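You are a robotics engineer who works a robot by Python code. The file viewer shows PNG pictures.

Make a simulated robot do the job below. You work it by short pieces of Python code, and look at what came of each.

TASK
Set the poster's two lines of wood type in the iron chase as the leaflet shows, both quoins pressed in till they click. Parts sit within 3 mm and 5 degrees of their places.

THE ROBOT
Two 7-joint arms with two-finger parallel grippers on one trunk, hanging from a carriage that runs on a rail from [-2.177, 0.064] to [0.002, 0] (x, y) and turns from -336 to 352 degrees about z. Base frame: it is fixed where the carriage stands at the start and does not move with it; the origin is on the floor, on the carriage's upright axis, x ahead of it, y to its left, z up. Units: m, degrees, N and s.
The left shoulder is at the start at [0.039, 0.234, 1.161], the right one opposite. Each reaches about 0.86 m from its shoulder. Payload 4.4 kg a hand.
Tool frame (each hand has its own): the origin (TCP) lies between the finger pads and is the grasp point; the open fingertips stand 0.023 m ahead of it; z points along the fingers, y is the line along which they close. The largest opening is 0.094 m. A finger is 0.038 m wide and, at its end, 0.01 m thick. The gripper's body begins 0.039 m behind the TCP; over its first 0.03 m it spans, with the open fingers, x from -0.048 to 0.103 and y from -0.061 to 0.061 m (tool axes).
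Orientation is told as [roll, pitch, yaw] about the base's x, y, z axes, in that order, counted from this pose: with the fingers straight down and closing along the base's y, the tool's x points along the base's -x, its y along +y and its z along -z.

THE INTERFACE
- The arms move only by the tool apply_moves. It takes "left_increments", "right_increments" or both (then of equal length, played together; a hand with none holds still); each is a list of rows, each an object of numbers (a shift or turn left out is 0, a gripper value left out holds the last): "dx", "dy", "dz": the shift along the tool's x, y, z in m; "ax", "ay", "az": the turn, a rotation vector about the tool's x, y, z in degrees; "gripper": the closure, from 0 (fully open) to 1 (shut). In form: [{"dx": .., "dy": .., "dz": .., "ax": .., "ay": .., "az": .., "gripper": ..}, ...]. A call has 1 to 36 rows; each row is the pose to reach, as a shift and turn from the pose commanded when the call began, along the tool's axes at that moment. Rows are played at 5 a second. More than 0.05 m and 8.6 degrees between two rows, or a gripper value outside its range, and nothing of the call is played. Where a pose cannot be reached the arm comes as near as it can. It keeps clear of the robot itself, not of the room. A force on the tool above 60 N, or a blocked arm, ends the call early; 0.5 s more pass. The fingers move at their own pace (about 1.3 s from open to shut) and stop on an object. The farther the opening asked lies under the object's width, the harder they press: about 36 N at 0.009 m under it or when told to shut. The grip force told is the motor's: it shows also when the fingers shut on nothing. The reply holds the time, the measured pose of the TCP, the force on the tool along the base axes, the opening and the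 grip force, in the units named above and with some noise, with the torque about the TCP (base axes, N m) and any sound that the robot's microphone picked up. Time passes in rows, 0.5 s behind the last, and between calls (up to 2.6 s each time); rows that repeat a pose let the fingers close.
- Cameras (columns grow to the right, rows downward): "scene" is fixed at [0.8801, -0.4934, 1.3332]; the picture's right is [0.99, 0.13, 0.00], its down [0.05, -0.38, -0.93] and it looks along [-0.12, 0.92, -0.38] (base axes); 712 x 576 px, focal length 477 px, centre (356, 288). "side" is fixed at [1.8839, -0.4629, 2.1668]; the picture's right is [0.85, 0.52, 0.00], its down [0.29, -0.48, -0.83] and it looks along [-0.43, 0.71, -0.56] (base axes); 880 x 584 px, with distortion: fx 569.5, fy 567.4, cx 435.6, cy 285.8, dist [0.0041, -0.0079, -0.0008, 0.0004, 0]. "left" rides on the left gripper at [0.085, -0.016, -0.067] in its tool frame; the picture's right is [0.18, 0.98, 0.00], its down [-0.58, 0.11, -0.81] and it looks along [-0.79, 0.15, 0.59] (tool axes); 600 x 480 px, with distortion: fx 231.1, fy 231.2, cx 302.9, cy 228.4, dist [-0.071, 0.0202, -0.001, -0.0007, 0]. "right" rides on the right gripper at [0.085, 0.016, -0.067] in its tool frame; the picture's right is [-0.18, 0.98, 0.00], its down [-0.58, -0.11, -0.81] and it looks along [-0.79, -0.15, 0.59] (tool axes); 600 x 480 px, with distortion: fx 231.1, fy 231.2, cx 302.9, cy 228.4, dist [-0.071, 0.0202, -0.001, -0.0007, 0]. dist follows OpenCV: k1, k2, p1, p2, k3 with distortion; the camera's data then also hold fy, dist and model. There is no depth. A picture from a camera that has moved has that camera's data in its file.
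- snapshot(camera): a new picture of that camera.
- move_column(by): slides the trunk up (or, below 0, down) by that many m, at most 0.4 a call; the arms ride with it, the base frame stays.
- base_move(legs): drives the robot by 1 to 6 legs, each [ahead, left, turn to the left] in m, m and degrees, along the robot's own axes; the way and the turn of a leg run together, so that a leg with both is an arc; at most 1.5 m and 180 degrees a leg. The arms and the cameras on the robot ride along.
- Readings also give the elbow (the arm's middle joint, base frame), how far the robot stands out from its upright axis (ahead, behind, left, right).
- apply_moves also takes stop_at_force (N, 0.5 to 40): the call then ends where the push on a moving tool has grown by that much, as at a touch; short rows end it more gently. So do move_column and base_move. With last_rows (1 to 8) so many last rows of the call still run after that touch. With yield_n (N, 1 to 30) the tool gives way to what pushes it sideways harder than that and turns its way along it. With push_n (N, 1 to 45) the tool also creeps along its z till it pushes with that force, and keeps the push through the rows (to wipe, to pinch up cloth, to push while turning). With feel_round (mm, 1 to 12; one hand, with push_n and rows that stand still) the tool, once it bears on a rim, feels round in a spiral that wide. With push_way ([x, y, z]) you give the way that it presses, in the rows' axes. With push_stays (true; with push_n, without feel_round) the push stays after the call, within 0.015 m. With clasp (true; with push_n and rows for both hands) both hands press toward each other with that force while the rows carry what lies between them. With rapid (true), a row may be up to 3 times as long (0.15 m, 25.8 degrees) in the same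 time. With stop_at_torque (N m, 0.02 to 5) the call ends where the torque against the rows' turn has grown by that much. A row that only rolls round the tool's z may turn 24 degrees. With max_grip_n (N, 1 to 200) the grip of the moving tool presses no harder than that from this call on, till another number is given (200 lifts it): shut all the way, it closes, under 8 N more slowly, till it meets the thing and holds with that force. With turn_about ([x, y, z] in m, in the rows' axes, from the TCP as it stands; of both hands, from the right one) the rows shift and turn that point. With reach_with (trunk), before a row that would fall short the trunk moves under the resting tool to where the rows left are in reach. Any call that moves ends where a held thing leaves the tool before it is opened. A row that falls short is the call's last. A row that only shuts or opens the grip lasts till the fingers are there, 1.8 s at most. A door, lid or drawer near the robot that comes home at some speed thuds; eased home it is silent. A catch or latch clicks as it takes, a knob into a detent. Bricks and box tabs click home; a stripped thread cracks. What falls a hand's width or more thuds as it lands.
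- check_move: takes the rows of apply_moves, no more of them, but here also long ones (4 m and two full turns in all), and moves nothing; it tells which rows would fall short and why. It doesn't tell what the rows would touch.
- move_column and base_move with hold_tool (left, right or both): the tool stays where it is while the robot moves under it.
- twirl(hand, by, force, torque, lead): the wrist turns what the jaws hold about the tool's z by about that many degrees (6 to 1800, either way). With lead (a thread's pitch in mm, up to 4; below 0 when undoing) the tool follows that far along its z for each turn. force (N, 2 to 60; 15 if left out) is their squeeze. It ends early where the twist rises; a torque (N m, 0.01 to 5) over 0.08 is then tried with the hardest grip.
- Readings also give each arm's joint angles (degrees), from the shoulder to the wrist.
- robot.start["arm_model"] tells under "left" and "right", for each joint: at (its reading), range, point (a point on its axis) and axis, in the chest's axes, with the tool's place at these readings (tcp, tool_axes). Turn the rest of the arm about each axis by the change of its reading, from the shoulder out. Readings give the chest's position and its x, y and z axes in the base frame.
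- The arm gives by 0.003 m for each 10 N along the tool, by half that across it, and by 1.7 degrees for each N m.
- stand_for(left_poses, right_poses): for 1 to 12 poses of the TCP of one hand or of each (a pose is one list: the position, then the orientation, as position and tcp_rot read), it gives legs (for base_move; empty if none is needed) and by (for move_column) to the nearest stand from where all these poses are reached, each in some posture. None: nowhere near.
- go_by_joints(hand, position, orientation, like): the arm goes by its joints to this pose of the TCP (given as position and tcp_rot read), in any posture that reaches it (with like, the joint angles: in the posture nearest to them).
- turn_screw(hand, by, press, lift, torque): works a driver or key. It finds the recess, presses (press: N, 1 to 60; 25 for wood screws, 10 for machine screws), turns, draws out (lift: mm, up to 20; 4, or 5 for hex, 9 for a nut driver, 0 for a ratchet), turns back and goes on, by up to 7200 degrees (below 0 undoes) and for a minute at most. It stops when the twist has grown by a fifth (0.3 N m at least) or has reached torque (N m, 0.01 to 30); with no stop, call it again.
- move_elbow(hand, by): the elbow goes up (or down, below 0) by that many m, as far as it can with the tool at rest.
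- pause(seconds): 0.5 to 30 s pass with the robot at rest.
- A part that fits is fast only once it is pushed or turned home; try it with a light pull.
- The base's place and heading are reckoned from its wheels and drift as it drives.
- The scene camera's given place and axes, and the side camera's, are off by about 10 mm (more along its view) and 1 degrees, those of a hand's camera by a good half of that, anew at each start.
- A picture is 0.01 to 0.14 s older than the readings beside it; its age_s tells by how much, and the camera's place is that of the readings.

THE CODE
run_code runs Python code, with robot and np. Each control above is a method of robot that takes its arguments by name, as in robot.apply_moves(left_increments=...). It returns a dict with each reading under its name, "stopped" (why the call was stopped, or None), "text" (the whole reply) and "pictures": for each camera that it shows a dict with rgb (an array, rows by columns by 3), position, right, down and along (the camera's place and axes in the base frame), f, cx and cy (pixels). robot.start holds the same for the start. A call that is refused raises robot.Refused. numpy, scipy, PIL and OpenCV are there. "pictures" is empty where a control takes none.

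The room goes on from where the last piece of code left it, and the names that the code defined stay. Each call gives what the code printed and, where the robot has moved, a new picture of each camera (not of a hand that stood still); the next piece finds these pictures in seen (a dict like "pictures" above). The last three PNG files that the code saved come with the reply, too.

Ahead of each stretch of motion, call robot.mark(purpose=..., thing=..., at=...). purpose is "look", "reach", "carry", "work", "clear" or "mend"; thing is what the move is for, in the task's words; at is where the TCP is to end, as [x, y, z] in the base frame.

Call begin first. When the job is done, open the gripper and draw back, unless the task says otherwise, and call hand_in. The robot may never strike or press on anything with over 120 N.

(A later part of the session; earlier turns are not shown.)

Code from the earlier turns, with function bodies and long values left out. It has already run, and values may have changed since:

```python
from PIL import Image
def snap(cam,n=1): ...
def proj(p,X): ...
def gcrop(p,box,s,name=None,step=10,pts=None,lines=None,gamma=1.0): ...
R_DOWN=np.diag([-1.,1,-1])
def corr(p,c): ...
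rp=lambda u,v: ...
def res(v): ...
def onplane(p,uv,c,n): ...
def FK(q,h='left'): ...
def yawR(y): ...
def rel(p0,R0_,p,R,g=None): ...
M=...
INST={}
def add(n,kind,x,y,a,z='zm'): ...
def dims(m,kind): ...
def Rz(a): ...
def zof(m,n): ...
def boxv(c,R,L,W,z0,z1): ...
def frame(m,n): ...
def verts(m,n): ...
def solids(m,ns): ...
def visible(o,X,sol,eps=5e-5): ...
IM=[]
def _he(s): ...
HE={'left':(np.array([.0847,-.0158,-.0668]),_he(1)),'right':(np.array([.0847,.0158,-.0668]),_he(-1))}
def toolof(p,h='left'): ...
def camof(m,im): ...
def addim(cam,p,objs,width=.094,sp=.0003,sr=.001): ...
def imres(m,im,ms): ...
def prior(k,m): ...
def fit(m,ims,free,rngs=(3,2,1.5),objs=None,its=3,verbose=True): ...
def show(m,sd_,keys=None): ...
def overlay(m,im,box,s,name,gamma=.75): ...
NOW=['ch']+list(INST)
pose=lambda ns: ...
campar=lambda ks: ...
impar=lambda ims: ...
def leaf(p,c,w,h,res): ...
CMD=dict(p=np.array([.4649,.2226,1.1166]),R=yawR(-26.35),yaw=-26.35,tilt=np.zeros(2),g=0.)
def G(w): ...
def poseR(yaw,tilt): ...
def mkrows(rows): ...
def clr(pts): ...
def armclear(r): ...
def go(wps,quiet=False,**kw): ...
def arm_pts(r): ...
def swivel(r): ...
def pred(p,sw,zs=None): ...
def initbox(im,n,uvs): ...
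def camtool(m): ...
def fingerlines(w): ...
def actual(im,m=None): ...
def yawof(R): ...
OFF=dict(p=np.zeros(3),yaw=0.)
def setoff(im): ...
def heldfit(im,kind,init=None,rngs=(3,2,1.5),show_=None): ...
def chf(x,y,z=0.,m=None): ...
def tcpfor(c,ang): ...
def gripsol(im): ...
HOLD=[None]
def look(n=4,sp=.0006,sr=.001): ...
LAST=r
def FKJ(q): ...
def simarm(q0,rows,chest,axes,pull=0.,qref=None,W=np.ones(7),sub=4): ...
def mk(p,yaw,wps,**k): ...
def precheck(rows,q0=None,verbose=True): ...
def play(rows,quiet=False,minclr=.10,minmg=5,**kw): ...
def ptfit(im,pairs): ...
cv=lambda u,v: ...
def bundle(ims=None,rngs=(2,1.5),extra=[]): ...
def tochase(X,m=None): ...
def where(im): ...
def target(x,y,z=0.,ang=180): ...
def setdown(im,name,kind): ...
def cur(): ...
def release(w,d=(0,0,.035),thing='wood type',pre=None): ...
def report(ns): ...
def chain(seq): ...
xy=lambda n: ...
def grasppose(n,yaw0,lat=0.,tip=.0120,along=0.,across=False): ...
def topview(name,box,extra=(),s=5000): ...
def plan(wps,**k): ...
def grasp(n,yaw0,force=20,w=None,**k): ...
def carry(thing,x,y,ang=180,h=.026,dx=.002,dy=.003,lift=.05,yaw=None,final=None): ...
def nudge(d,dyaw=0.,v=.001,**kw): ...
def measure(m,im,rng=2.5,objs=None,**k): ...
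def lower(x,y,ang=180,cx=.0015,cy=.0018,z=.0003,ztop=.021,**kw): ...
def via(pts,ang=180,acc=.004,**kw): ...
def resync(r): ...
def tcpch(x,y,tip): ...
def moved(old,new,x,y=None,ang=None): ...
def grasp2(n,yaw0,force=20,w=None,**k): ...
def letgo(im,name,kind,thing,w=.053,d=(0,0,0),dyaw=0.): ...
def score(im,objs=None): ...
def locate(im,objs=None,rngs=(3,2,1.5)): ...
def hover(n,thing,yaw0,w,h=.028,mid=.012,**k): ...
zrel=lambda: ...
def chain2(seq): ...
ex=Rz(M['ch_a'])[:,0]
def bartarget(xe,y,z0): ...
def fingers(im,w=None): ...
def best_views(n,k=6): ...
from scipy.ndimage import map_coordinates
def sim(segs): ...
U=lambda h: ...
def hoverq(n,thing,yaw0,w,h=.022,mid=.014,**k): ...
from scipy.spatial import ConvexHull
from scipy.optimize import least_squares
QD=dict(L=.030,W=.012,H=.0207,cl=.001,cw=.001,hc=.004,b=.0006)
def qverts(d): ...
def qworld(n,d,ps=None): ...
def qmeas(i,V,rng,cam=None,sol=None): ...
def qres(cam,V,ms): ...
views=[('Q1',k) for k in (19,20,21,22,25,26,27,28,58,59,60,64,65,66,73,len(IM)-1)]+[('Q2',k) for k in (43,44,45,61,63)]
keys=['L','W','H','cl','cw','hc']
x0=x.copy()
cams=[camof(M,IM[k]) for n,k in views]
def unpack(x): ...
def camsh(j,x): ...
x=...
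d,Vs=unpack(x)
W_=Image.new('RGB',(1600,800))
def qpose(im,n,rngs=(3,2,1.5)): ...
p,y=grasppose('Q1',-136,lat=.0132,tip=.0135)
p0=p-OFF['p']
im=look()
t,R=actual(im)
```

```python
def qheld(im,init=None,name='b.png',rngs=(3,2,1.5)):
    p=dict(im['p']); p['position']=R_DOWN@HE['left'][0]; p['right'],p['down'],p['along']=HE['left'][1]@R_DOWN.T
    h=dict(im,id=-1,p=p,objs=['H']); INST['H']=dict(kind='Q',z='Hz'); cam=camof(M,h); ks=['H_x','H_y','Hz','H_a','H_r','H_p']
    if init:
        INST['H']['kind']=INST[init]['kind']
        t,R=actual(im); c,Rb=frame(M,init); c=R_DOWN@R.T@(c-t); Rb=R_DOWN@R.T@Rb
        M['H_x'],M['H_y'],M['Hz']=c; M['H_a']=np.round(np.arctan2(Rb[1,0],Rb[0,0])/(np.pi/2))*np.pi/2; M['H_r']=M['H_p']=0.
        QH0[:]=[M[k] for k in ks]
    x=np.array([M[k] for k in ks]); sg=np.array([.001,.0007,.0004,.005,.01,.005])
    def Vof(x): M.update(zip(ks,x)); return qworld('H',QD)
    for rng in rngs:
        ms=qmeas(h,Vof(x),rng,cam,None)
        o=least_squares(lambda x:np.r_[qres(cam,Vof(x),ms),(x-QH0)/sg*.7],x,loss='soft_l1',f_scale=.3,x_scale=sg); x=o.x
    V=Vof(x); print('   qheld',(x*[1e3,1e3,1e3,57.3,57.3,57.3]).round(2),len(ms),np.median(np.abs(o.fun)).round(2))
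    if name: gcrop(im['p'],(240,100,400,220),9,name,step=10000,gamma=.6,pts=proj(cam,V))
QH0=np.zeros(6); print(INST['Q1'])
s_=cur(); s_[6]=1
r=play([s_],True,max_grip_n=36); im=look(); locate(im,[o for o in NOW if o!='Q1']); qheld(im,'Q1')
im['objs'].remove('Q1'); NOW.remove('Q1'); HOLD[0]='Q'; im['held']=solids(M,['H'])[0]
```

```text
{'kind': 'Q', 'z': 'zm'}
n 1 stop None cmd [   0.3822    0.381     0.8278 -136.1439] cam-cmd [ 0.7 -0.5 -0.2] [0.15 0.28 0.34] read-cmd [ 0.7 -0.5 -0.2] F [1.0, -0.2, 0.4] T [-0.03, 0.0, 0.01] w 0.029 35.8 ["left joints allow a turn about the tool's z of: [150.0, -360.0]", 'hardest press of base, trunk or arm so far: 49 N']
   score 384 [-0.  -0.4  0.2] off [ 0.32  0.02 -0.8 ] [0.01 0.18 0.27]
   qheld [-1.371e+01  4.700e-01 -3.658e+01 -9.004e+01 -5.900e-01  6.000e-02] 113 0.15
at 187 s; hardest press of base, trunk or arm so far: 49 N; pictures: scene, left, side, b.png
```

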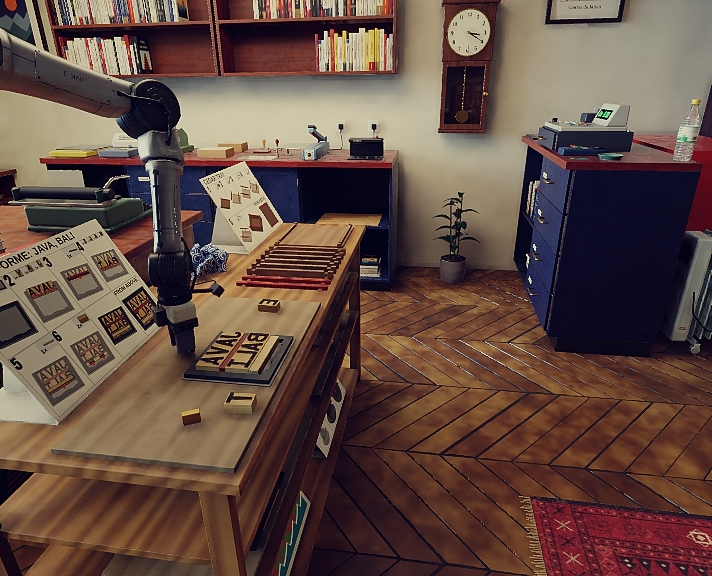

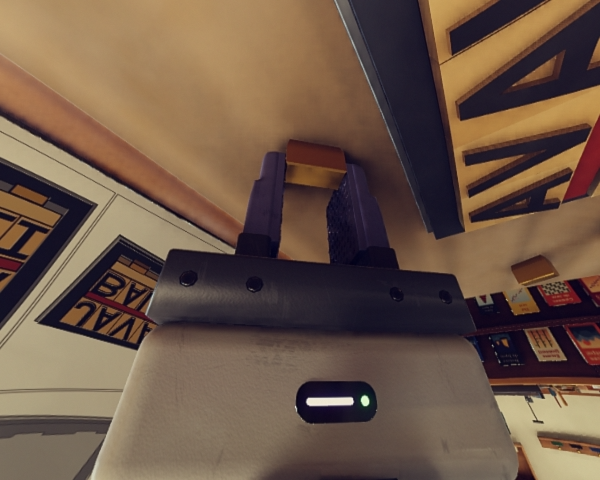

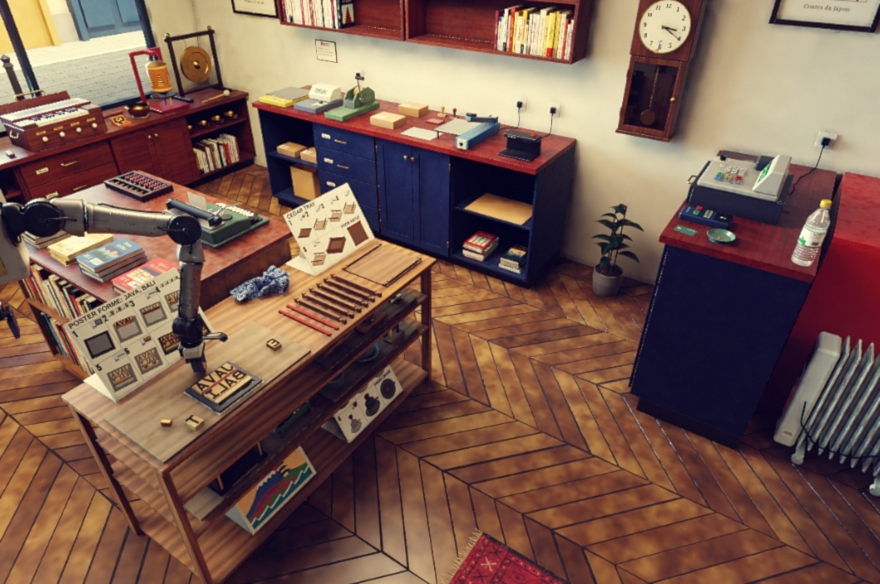

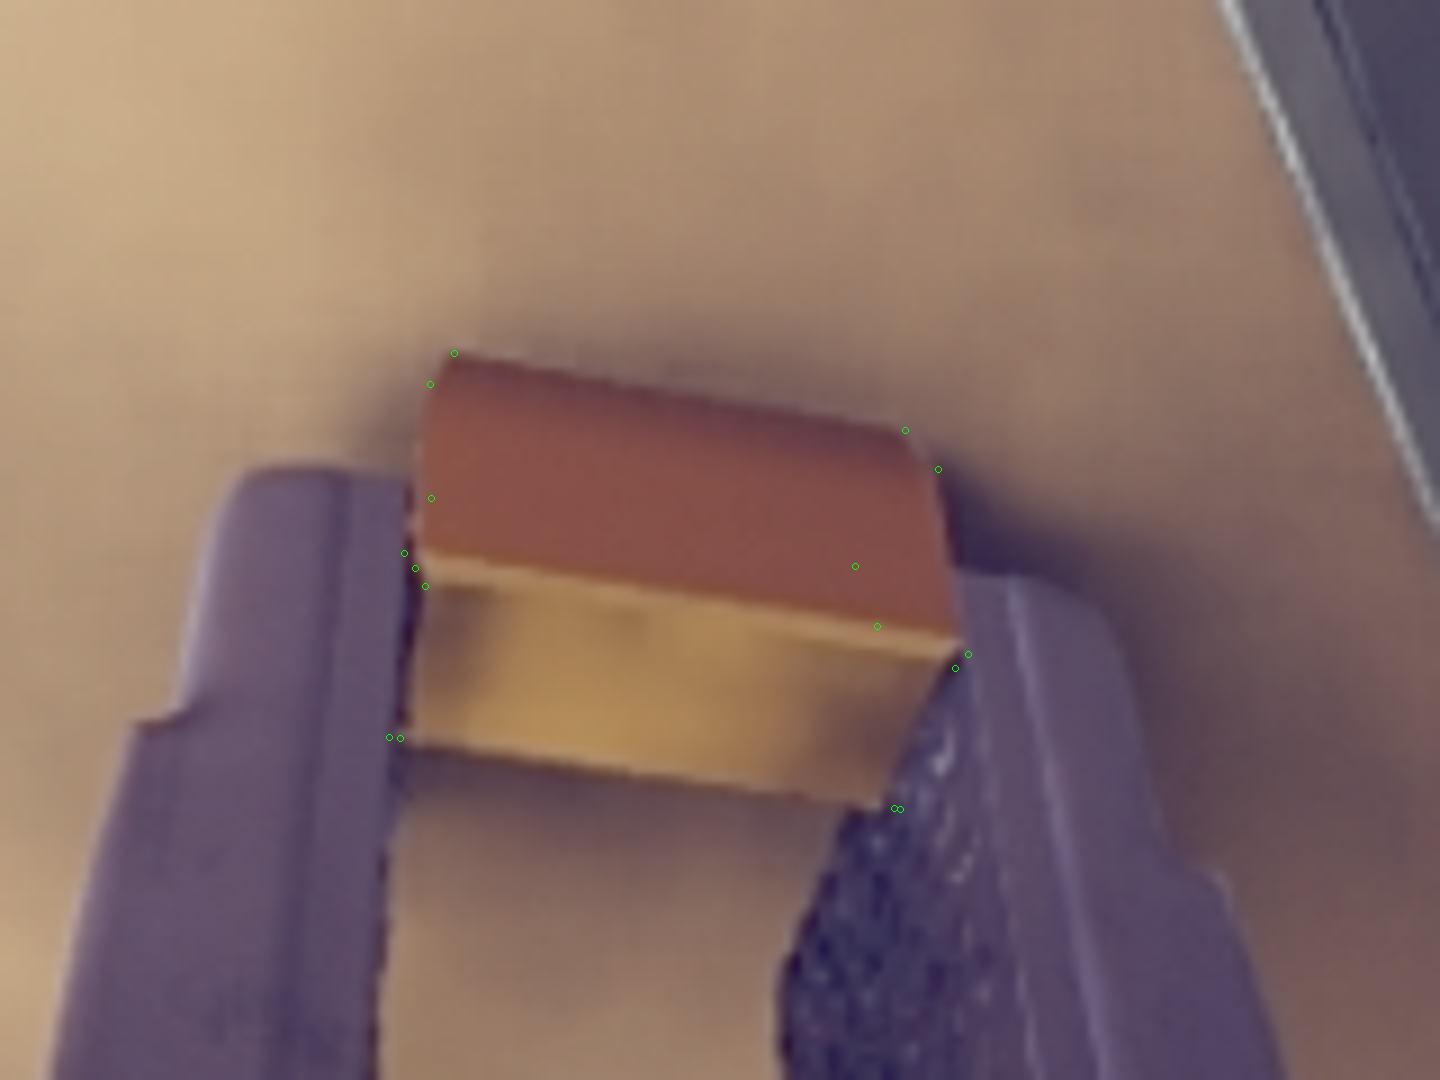

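```python
def qview(im,name='a.png'):
    t,R=actual(im); T=R@R_DOWN.T; cam=camof(M,im); V=qworld('H',QD)@T.T+t
    F=V[4:8].copy(); F[:,2]=M['zm']+M['tp']+M['hc']
    gcrop(im['p'],(230,90,410,220),8.5,name,step=10000,gamma=.5,pts=proj(cam,verts(M,'ch')[8:20]))
def qcarry(x,y,h=.021,lift=.042):
    ang=np.round(np.degrees(M['H_a'])/90)*90
    t,yw=target(x,y,0,ang); robot.mark(purpose='carry',thing='quoin',at=(t+OFF['p']).round(4).tolist())
    r=play(plan([dict(d=[0,0,lift+.003],r=.016),dict(p=t+[0,0,lift],yaw=yw),dict(p=t+[0,0,h])],wmax=8.4)); im=look()
    locate(im); qheld(im,name=None); where(im); overlay(M,im,(30,0,570,270),2.9,'c.png',gamma=.6); qview(im); return im
OFF['p']=np.array([.0004,.0014,.0006]); OFF['yaw']=0.
QY1=M['Wi']/2+M['ny']; QY2=M['Wi']/2-M['ny']; print(QY1,QY2)
im=qcarry(.1392,QY1)
```

```text
0.10875797685640373 0.03685893903563273
   pre: clear 0.211 margin [ 82.  66.  60.  42.  82.  65. 110.] q [ 23.  61. -59.  56.  82. -49.  14.] sw 18
n 26 stop None cmd [ 0.6057  0.397   0.8505 -1.7045] cam-cmd [-0.7  1.3  1.7] [-0.1  0.  -0.1] read-cmd [-0.7  1.3  1.7] F [-0.3, 0.7, -0.8] T [-0.02, 0.02, 0.02] w 0.029 36.2 ["left joints allow a turn about the tool's z of: [180.0, -150.0]", 'hardest press of base, trunk or arm so far: 49 N']
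   q [30.4, 62.8, -73.3, 56.6, 89.6, -44.8, 14.5] elbow [0.3755, 0.4299, 1.2438] chest [-0.0007, 0.0006, 1.4114] clear [0.315 0.33 ]
   score 556 [ 0.1  0.5 -2. ] off [-0.05  0.38  0.67] [-0.07  0.04 -0.17]
   qheld [-13.62   0.46 -36.94 -90.08  -1.35   0.14] 111 0.16
   held: c [67.94 34.9  20.72] ang 269.79 tilt [ 1.39 -0.07] x from head wall [132.84 144.85] y from -wall [ 92.7  122.72] z 20.56
at 193 s; hardest press of base, trunk or arm so far: 49 N; pictures: scene, left, side, c.png, a.png
```

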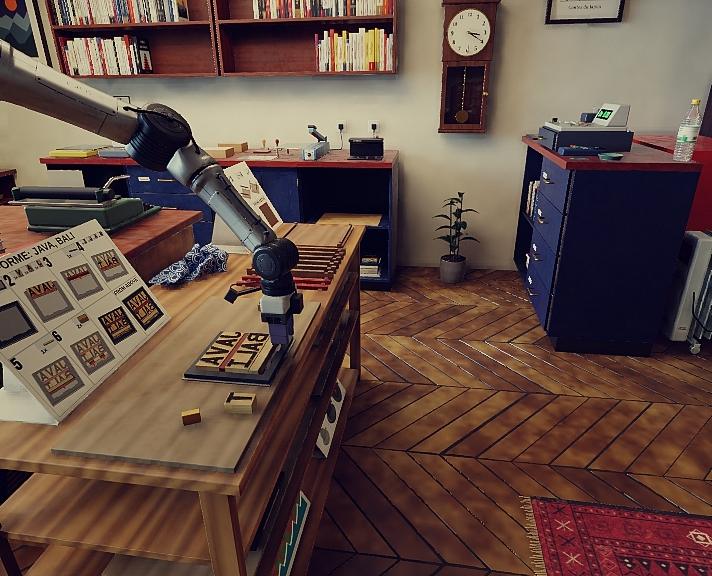

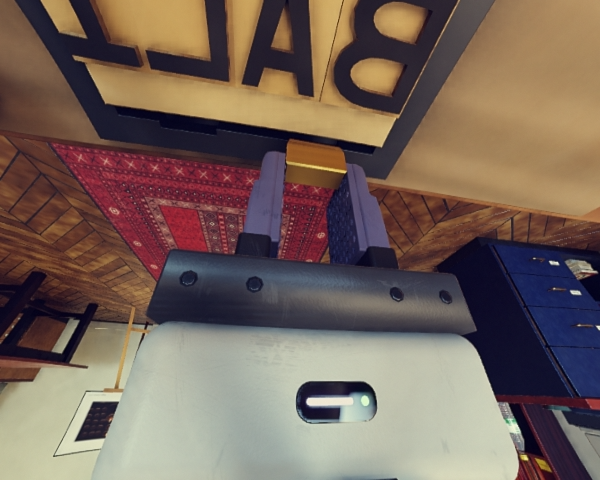

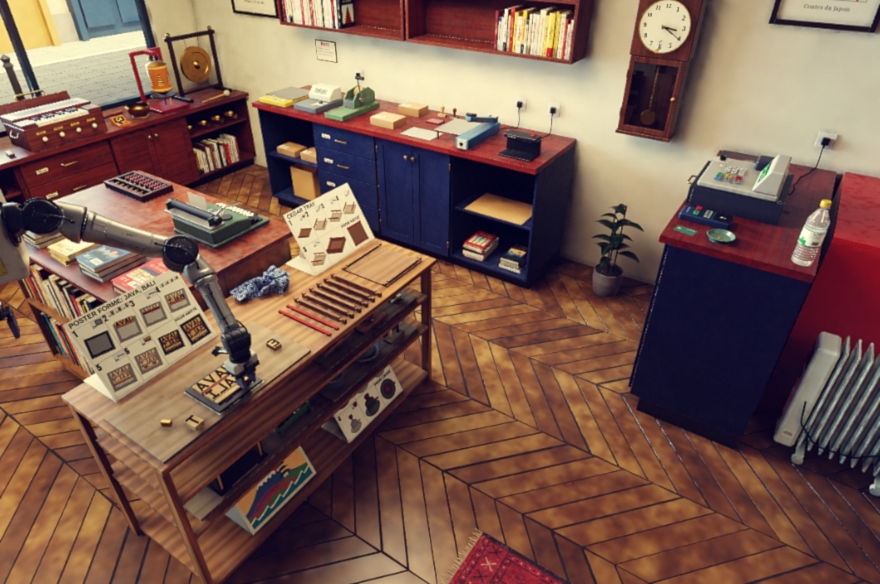

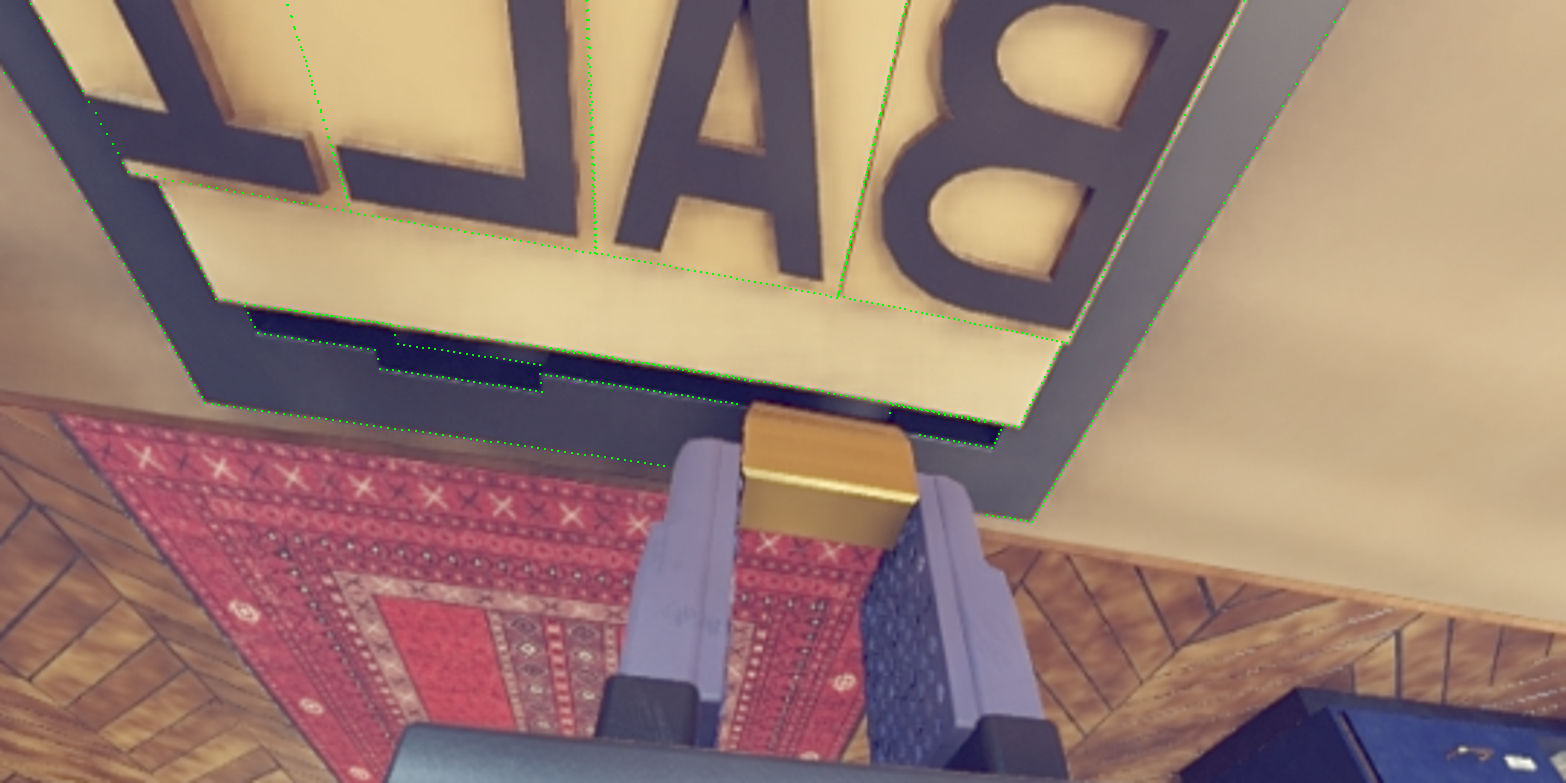

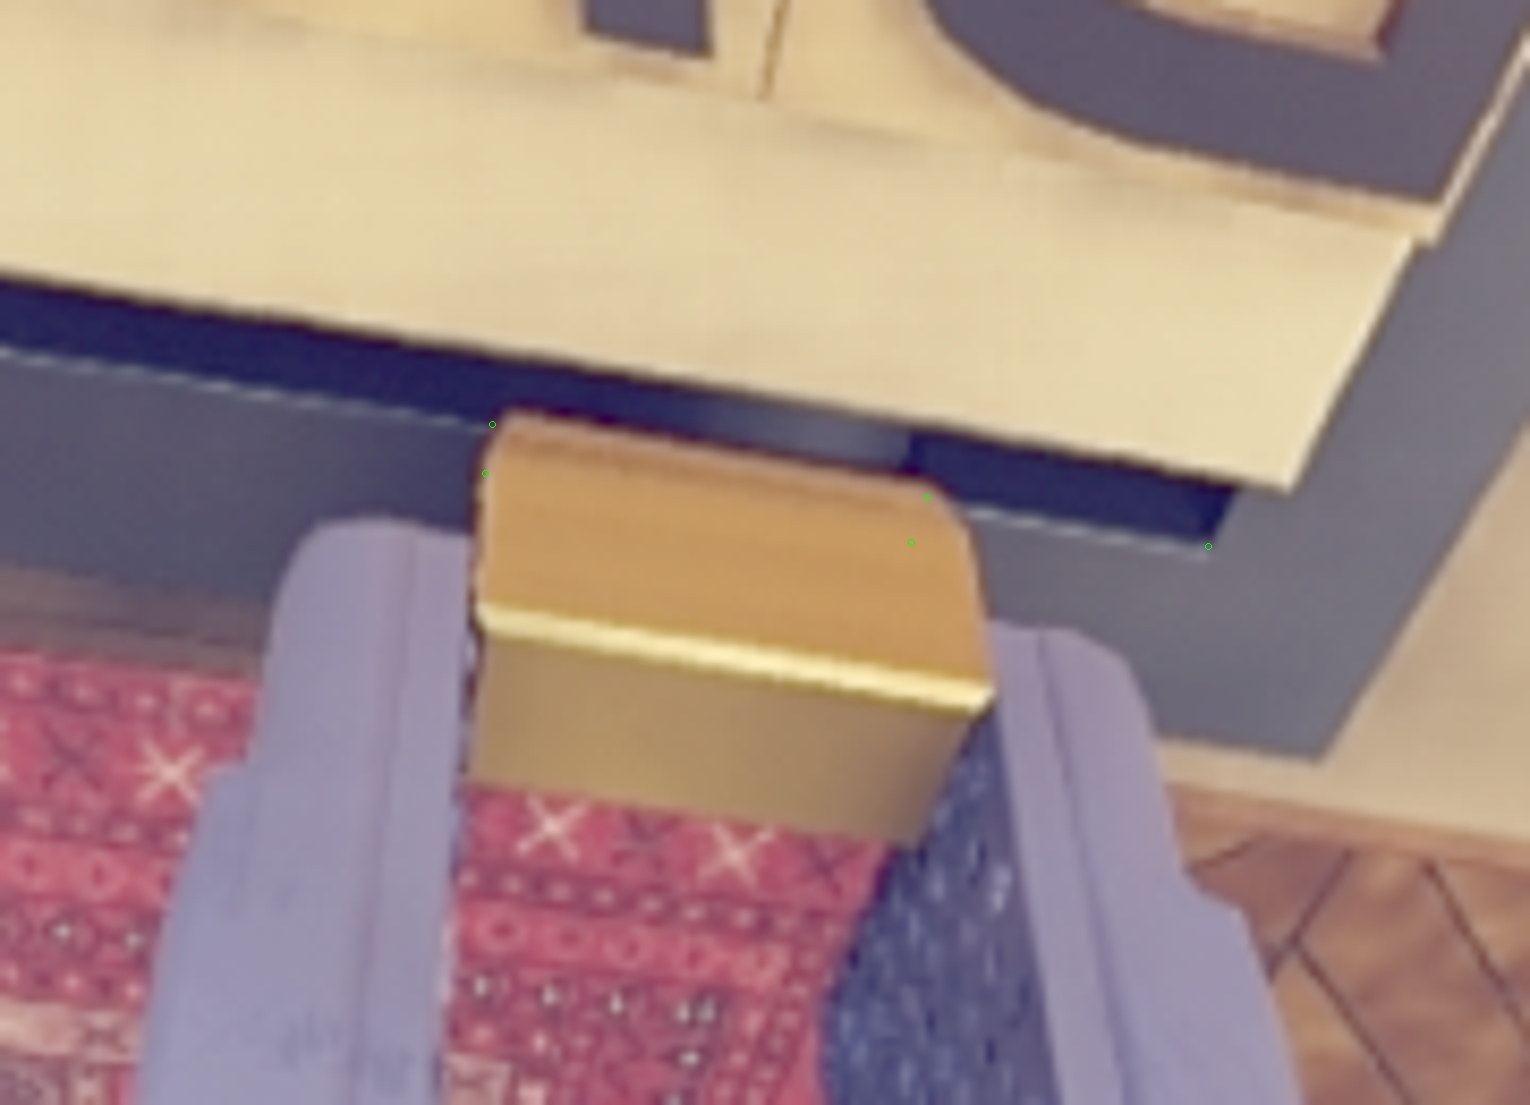

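```python
def qvia(pts,acc=.004,**kw):
    ang=np.round(np.degrees(M['H_a'])/90)*90; wps=[]
    for x,y,z,v in pts:
        t,yw=target(x,y,z,ang); wps.append(dict(p=t,yaw=yw,v=v,r=.0008))
    r=play(plan(wps,acc=acc),True,**kw)
    if r['stopped']: resync(r)
    im=look(); locate(im); qheld(im,name=None); where(im); qview(im); return im
im=qvia([(.1390,QY1-.0001,.0105,.005)],stop_at_force=4)
ps=snap('scene',4); gcrop(ps,(220,310,320,390),12,'s.png',step=1000,gamma=.7)
```

```text
n 4 stop None cmd [ 0.6059  0.3979  0.8403 -1.4922] cam-cmd [0.1 0.2 0.9] [0.   0.   0.29] read-cmd [0.1 0.2 0.9] F [-0.1, 0.3, -0.9] T [0.03, -0.02, 0.04] w 0.029 36.5 ["left joints allow a turn about the tool's z of: [180.0, -160.0]", 'hardest press of base, trunk or arm so far: 49 N']
   score 508 [0.  0.7 0.8] off [-0.39  0.85  0.99] [-0.04 -0.06  0.1 ]
   qheld [-11.97   0.6  -36.48 -89.98   4.64   0.17] 113 0.23
   held: c [69.43 36.37 11.26] ang 270.37 tilt [-4.69 -0.16] x from head wall [134.31 146.36] y from -wall [ 94.16 124.2 ] z 10.74
at 194 s; hardest press of base, trunk or arm so far: 49 N; pictures: scene, left, side, a.png, s.png
```

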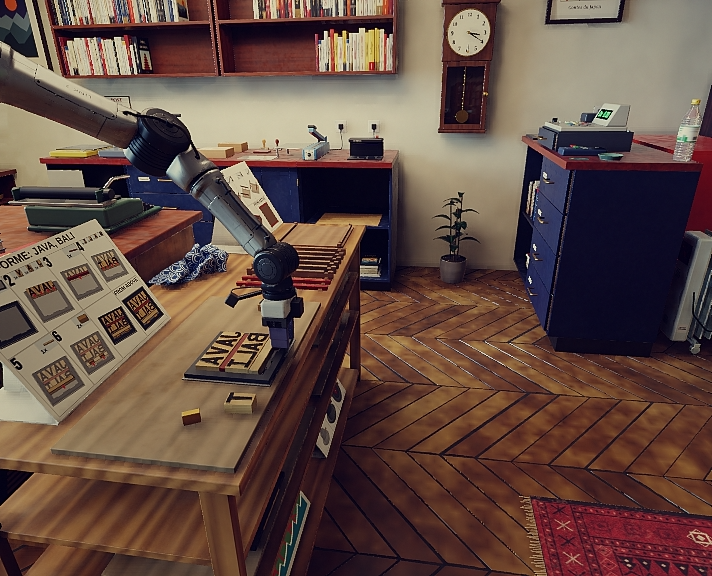

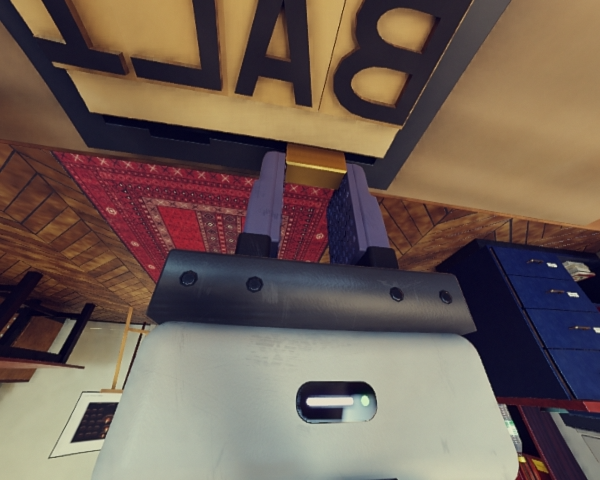

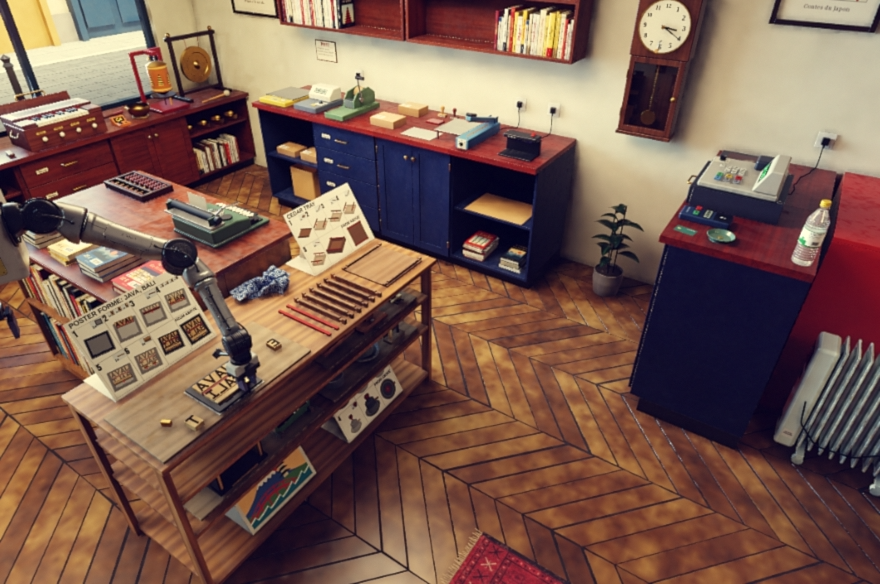

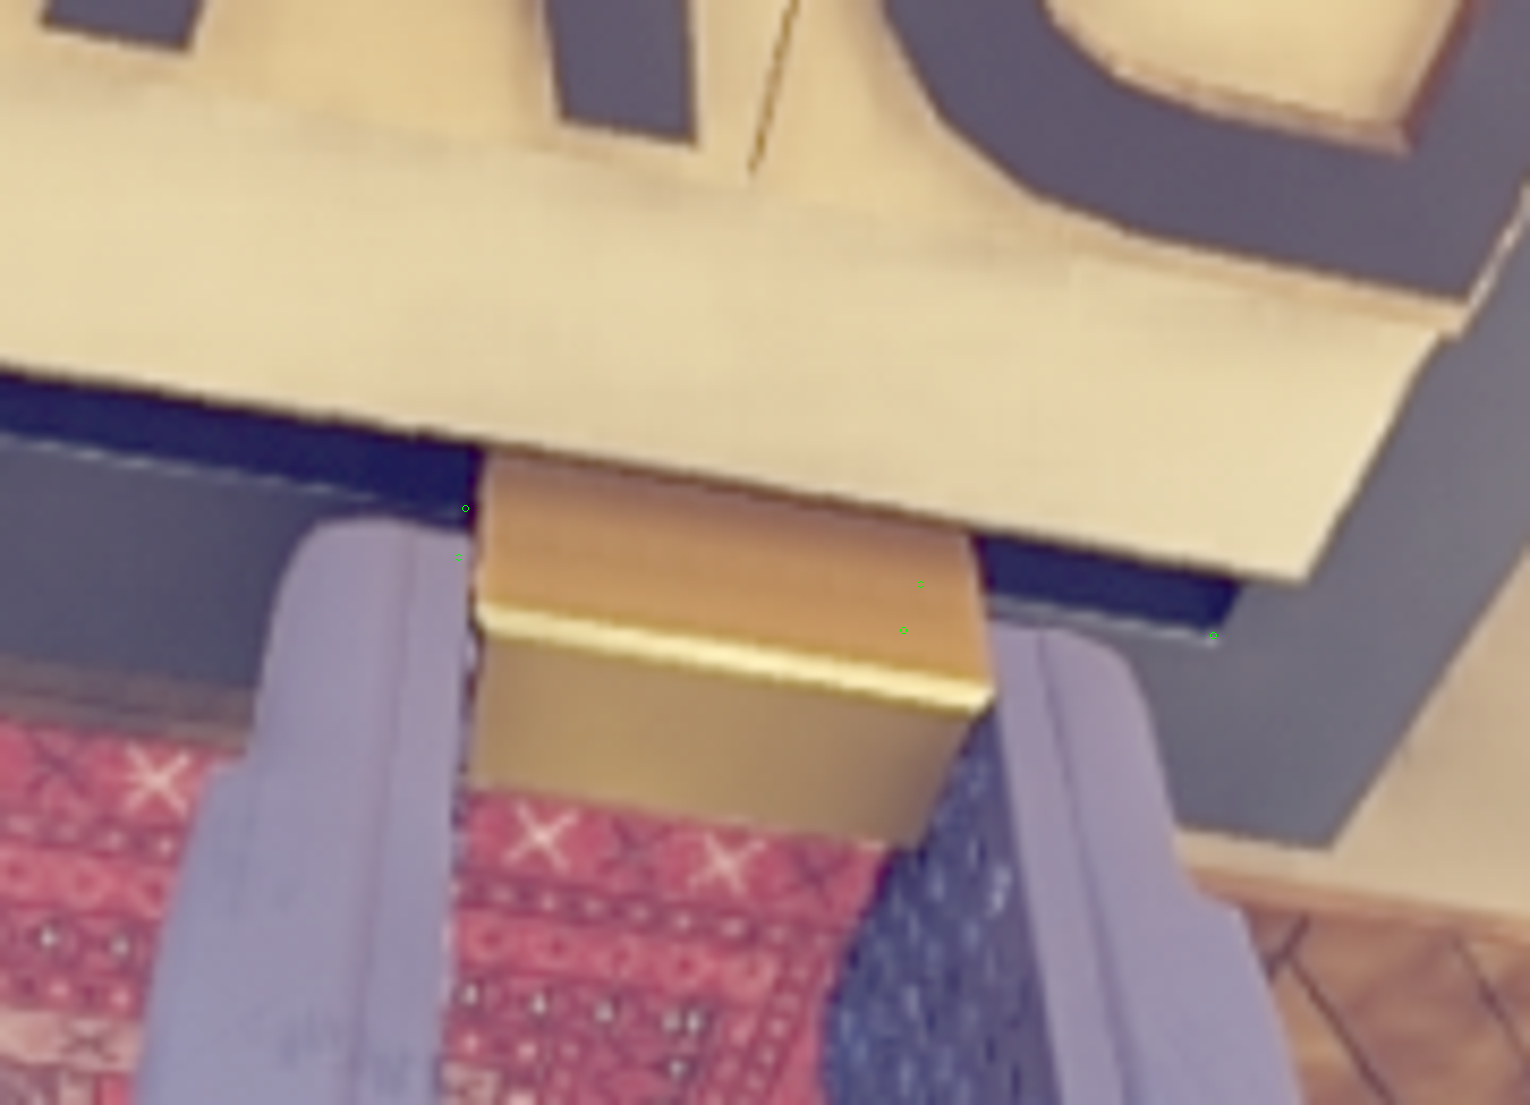

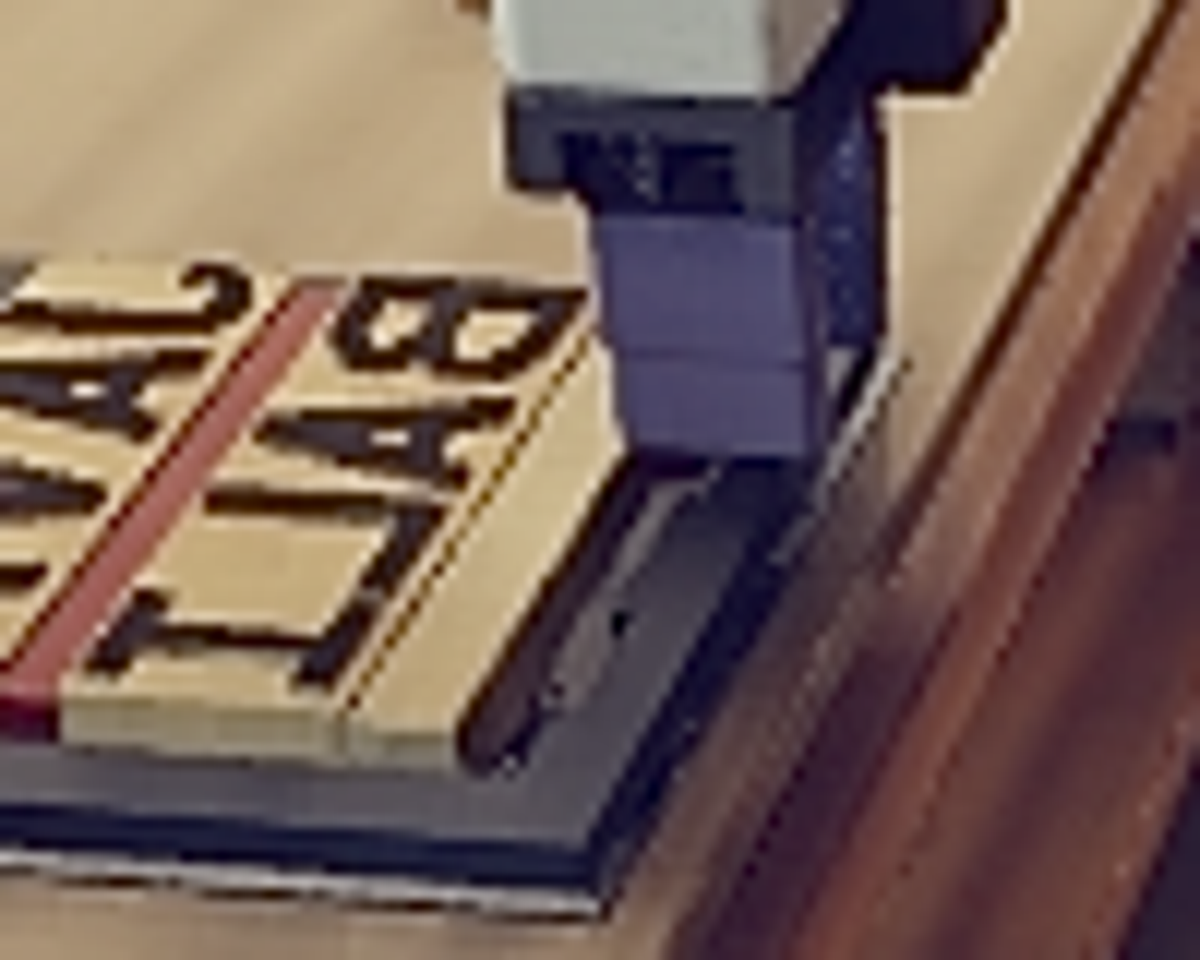

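```python
M.update(H_x=-.01362,H_y=.00046,Hz=-.0368,H_a=np.radians(-90.05),H_r=np.radians(-.7),H_p=0.)
where(im)
def qvia(pts,acc=.004,**kw):
    ang=np.round(np.degrees(M['H_a'])/90)*90; wps=[]
    for x,y,z,v in pts:
        t,yw=target(x,y,z,ang); wps.append(dict(p=t,yaw=yw,v=v,r=.0008))
    r=play(plan(wps,acc=acc),True,**kw)
    if r['stopped']: resync(r)
    im=look(); locate(im); where(im); qview(im); return im
im=qvia([(.1391,QY1-.0001,.007,.002),(.1392,QY1,-.0005,.002)],stop_at_force=5)
print(LAST['text'])
ps=snap('scene',4); gcrop(ps,(220,310,320,390),12,'s.png',step=1000,gamma=.7)
```

```text
held: c [67.77 36.22 10.94] ang 270.29 tilt [0.64 0.04] x from head wall [132.65 144.71] y from -wall [ 94.01 124.04] z 10.87
n 7 stop stopped in row 7 (left hand): the force on the tool changed by as much as was asked; the commanded pose now lies on the row's line, as far along as the tool got cmd [ 0.6064  0.3976  0.8289 -1.7845] cam-cmd [-2.1  1.2  2.5] [0.01 0.2  0.08] read-cmd [-2.1  1.2  2.5] F [-2.6, 0.7, -2.6] T [-0.03, -0.03, -0.03] w 0.029 36.1 ["left joints allow a turn about the tool's z of: [180.0, -160.0]", 'heard: snap', 'hardest press of base, trunk or arm so far: 49 N', "stopped in row 7 (left hand): the force on the tool changed by as much as was asked; the commanded pose now lies on the row's line, as far along as the tool got"]
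   RESYNC [0.6046942  0.39794902 0.83041198]
   score 553 [-0.3  0.4 -0.3] off [0.56 0.87 0.34] [-0.05  0.15  0.05]
   held: c [67.43 36.31  0.43] ang 269.95 tilt [0.85 0.06] x from head wall [132.37 144.3 ] y from -wall [ 94.13 124.11] z 0.33
t: 196.1
left_position: [0.6043, 0.3988, 0.8314]
left_tcp_rot: [0.0, 0.2, -1.7]
left_contact_force: [-2.6, 0.7, -2.6]
left_wrist_torque: [-0.03, -0.03, -0.03]
left_gripper_width: 0.029
left_finger_force: 36.1
left_joint angles: [29.5, 59.2, -72.3, 50.6, 91.1, -44.3, 10.6]
left_elbow: [0.3787, 0.4171, 1.2245]
right_position: [0.4295, -0.1282, 1.3198]
right_tcp_rot: [0.0, 0.0, -26.3]
right_contact_force: [0.0, 0.5, -0.5]
right_wrist_torque: [0.03, 0.04, 0.05]
right_gripper_width: 0.0939
right_finger_force: 0.0
right_joint angles: [78.3, 2.2, -65.2, 96.6, 80.1, -115.2, 89.6]
right_elbow: [0.272, -0.3817, 1.3467]
left joints allow a turn about the tool's z of: [180.0, -160.0]
trunk travel left (down, up): [-0.548, 0.222]
robot x, y, heading: [0.002, -0.0003, -26.5]
stands out: [0.5, 0.094, 0.681, 0.304]
chest position: [-0.0011, 0.0006, 1.4114]
chest axes: [[0.8964, -0.4432, -0.0004], [0.4432, 0.8964, -0.0003], [0.0005, 0.0001, 1.0]]
heard: snap
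hardest press of base, trunk or arm so far: 49 N
stopped in row 7 (left hand): the force on the tool changed by as much as was asked; the commanded pose now lies on the row's line, as far along as the tool got
at 196 s; hardest press of base, trunk or arm so far: 49 N; pictures: scene, left, side, a.png, s.png
```

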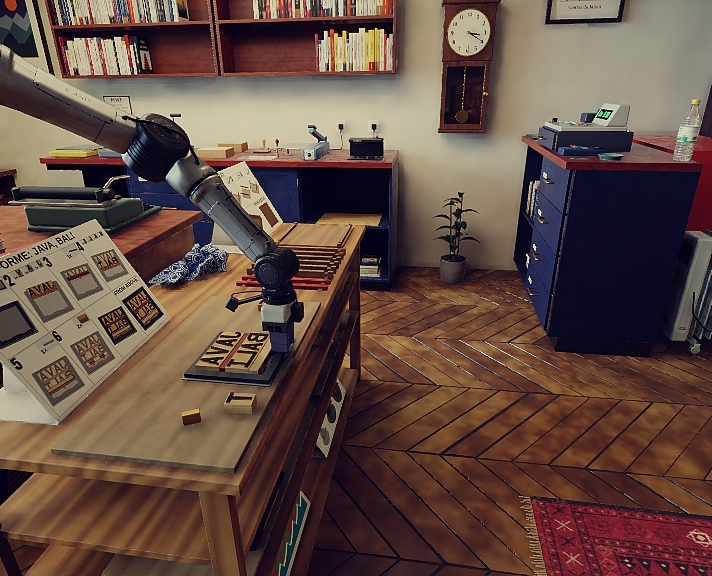

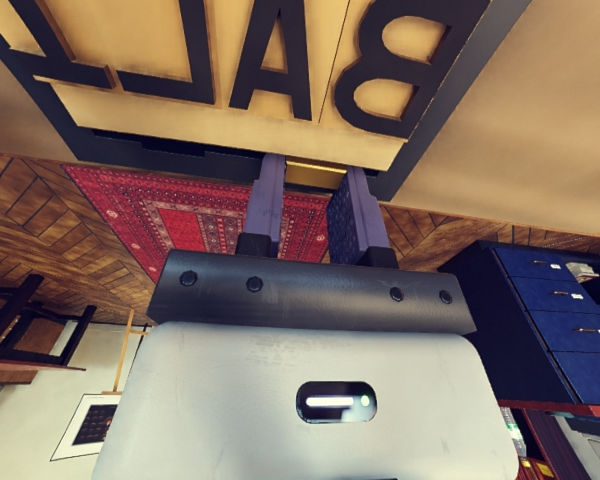

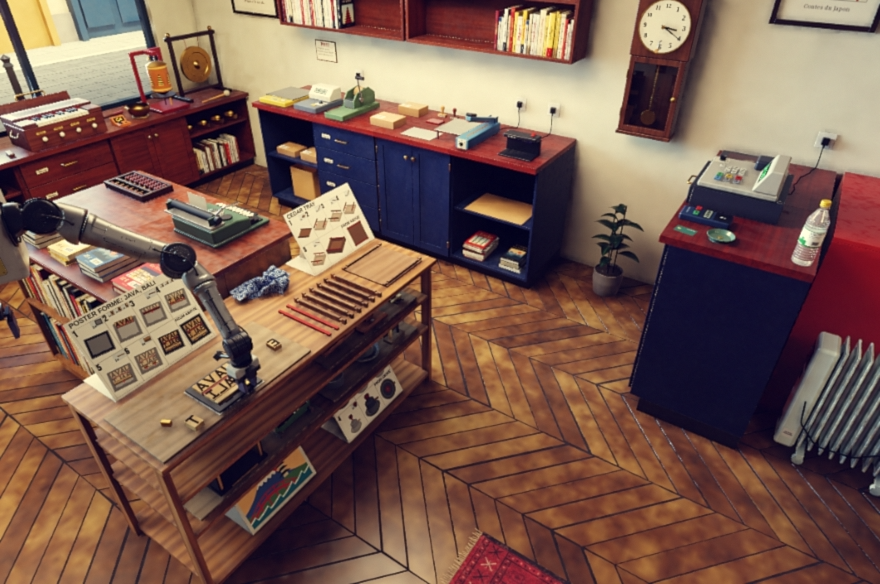

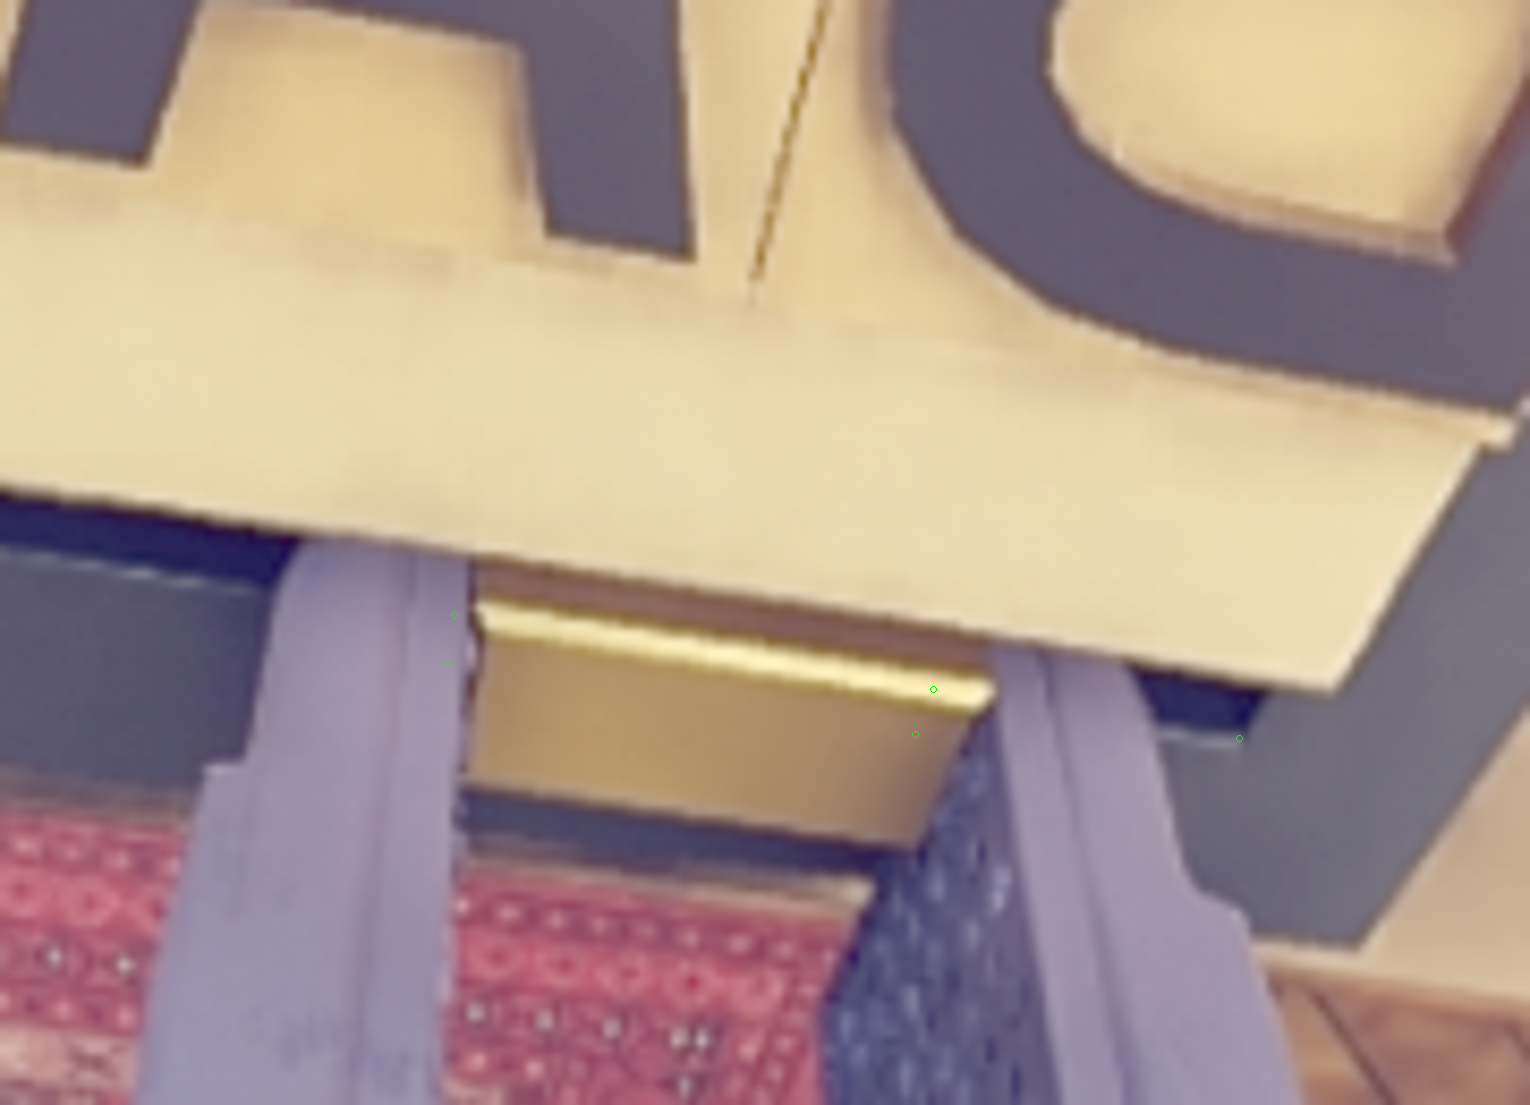

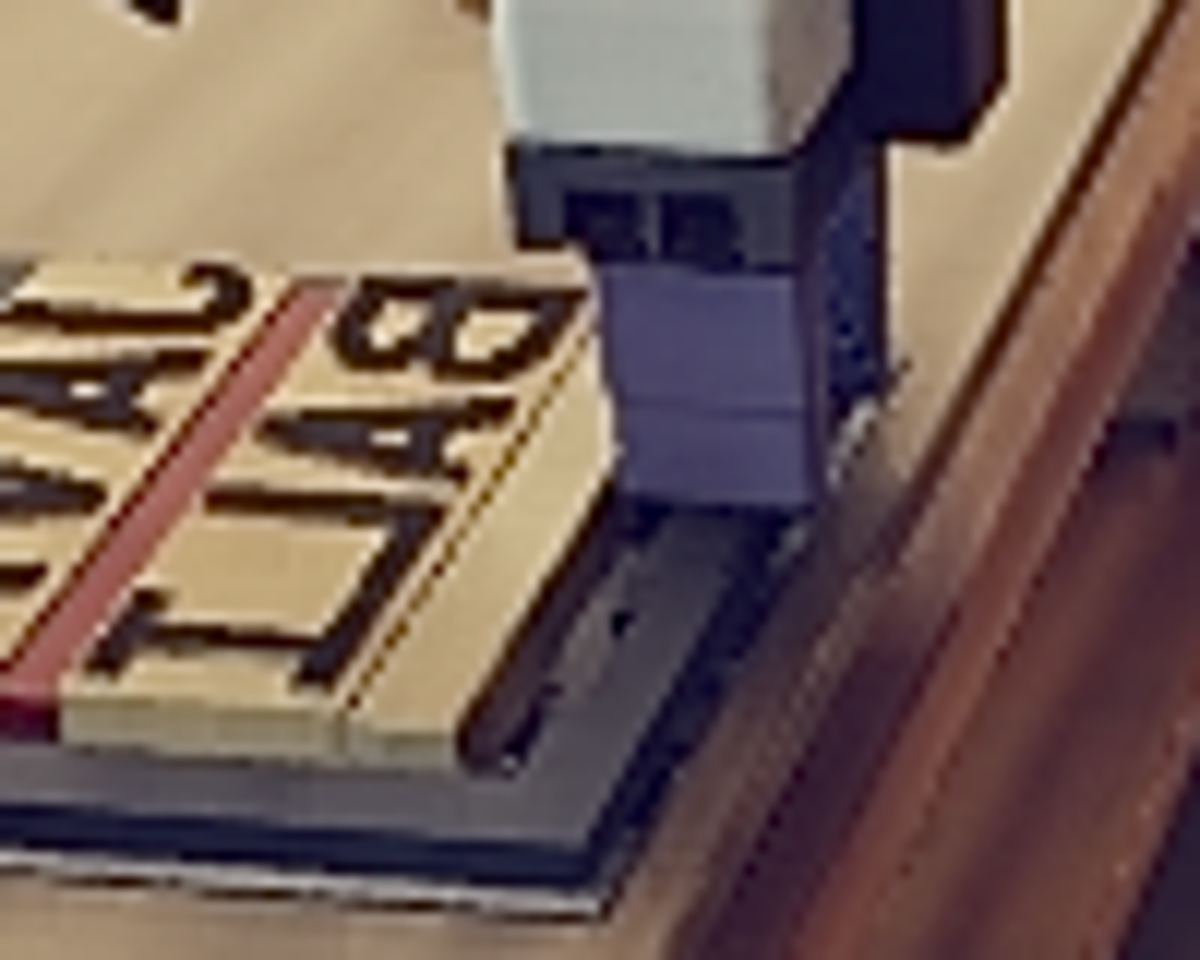

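```python
rs=robot.snapshot(camera='left'); print({k:v for k,v in rs.items() if 'force' in k})
robot.mark(purpose='work',thing='quoin',at=(CMD['p']+OFF['p']).round(4).tolist())
s0=cur(); rows=[]
for dz in (.0005,.001,.001,.001):
    s_=s0.copy(); s_[2]+=dz; rows.append(s_)
r=play(rows,True,stop_at_force=3)
if r['stopped']: resync(r)
print([l for l in r['text'].split('\n') if 'force' in l])
im=look(); locate(im); where(im); qview(im)
```

```text
{}
n 4 stop stopped in row 2 (left hand): the force on the tool changed by as much as was asked; the commanded pose now lies on the row's line, as far along as the tool got cmd [ 0.6047  0.3979  0.8314 -1.7845] cam-cmd [-0.4  0.9 -0. ] [0.01 0.2  0.08] read-cmd [-0.4  0.9 -0. ] F [-1.5, -0.6, -2.8] T [-0.04, -0.02, 0.01] w 0.029 36.5 ["left joints allow a turn about the tool's z of: [180.0, -160.0]", 'hardest press of base, trunk or arm so far: 49 N', "stopped in row 2 (left hand): the force on the tool changed by as much as was asked; the commanded pose now lies on the row's line, as far along as the tool got"]
   RESYNC [0.60374443 0.39793009 0.83105616]
['left_contact_force: [-1.5, -0.6, -2.8]', 'left_finger_force: 36.5', 'right_contact_force: [0.2, -0.2, 0.4]', 'right_finger_force: 0.0', "stopped in row 2 (left hand): the force on the tool changed by as much as was asked; the commanded pose now lies on the row's line, as far along as the tool got"]
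   score 542 [-0.4  0.4 -0.3] off [ 1.51  0.89 -0.3 ] [-0.05  0.15  0.06]
   held: c [67.43 36.32  0.43] ang 269.95 tilt [0.85 0.05] x from head wall [132.37 144.3 ] y from -wall [ 94.13 124.12] z 0.33
at 197 s; hardest press of base, trunk or arm so far: 49 N; pictures: scene, side, a.png
```

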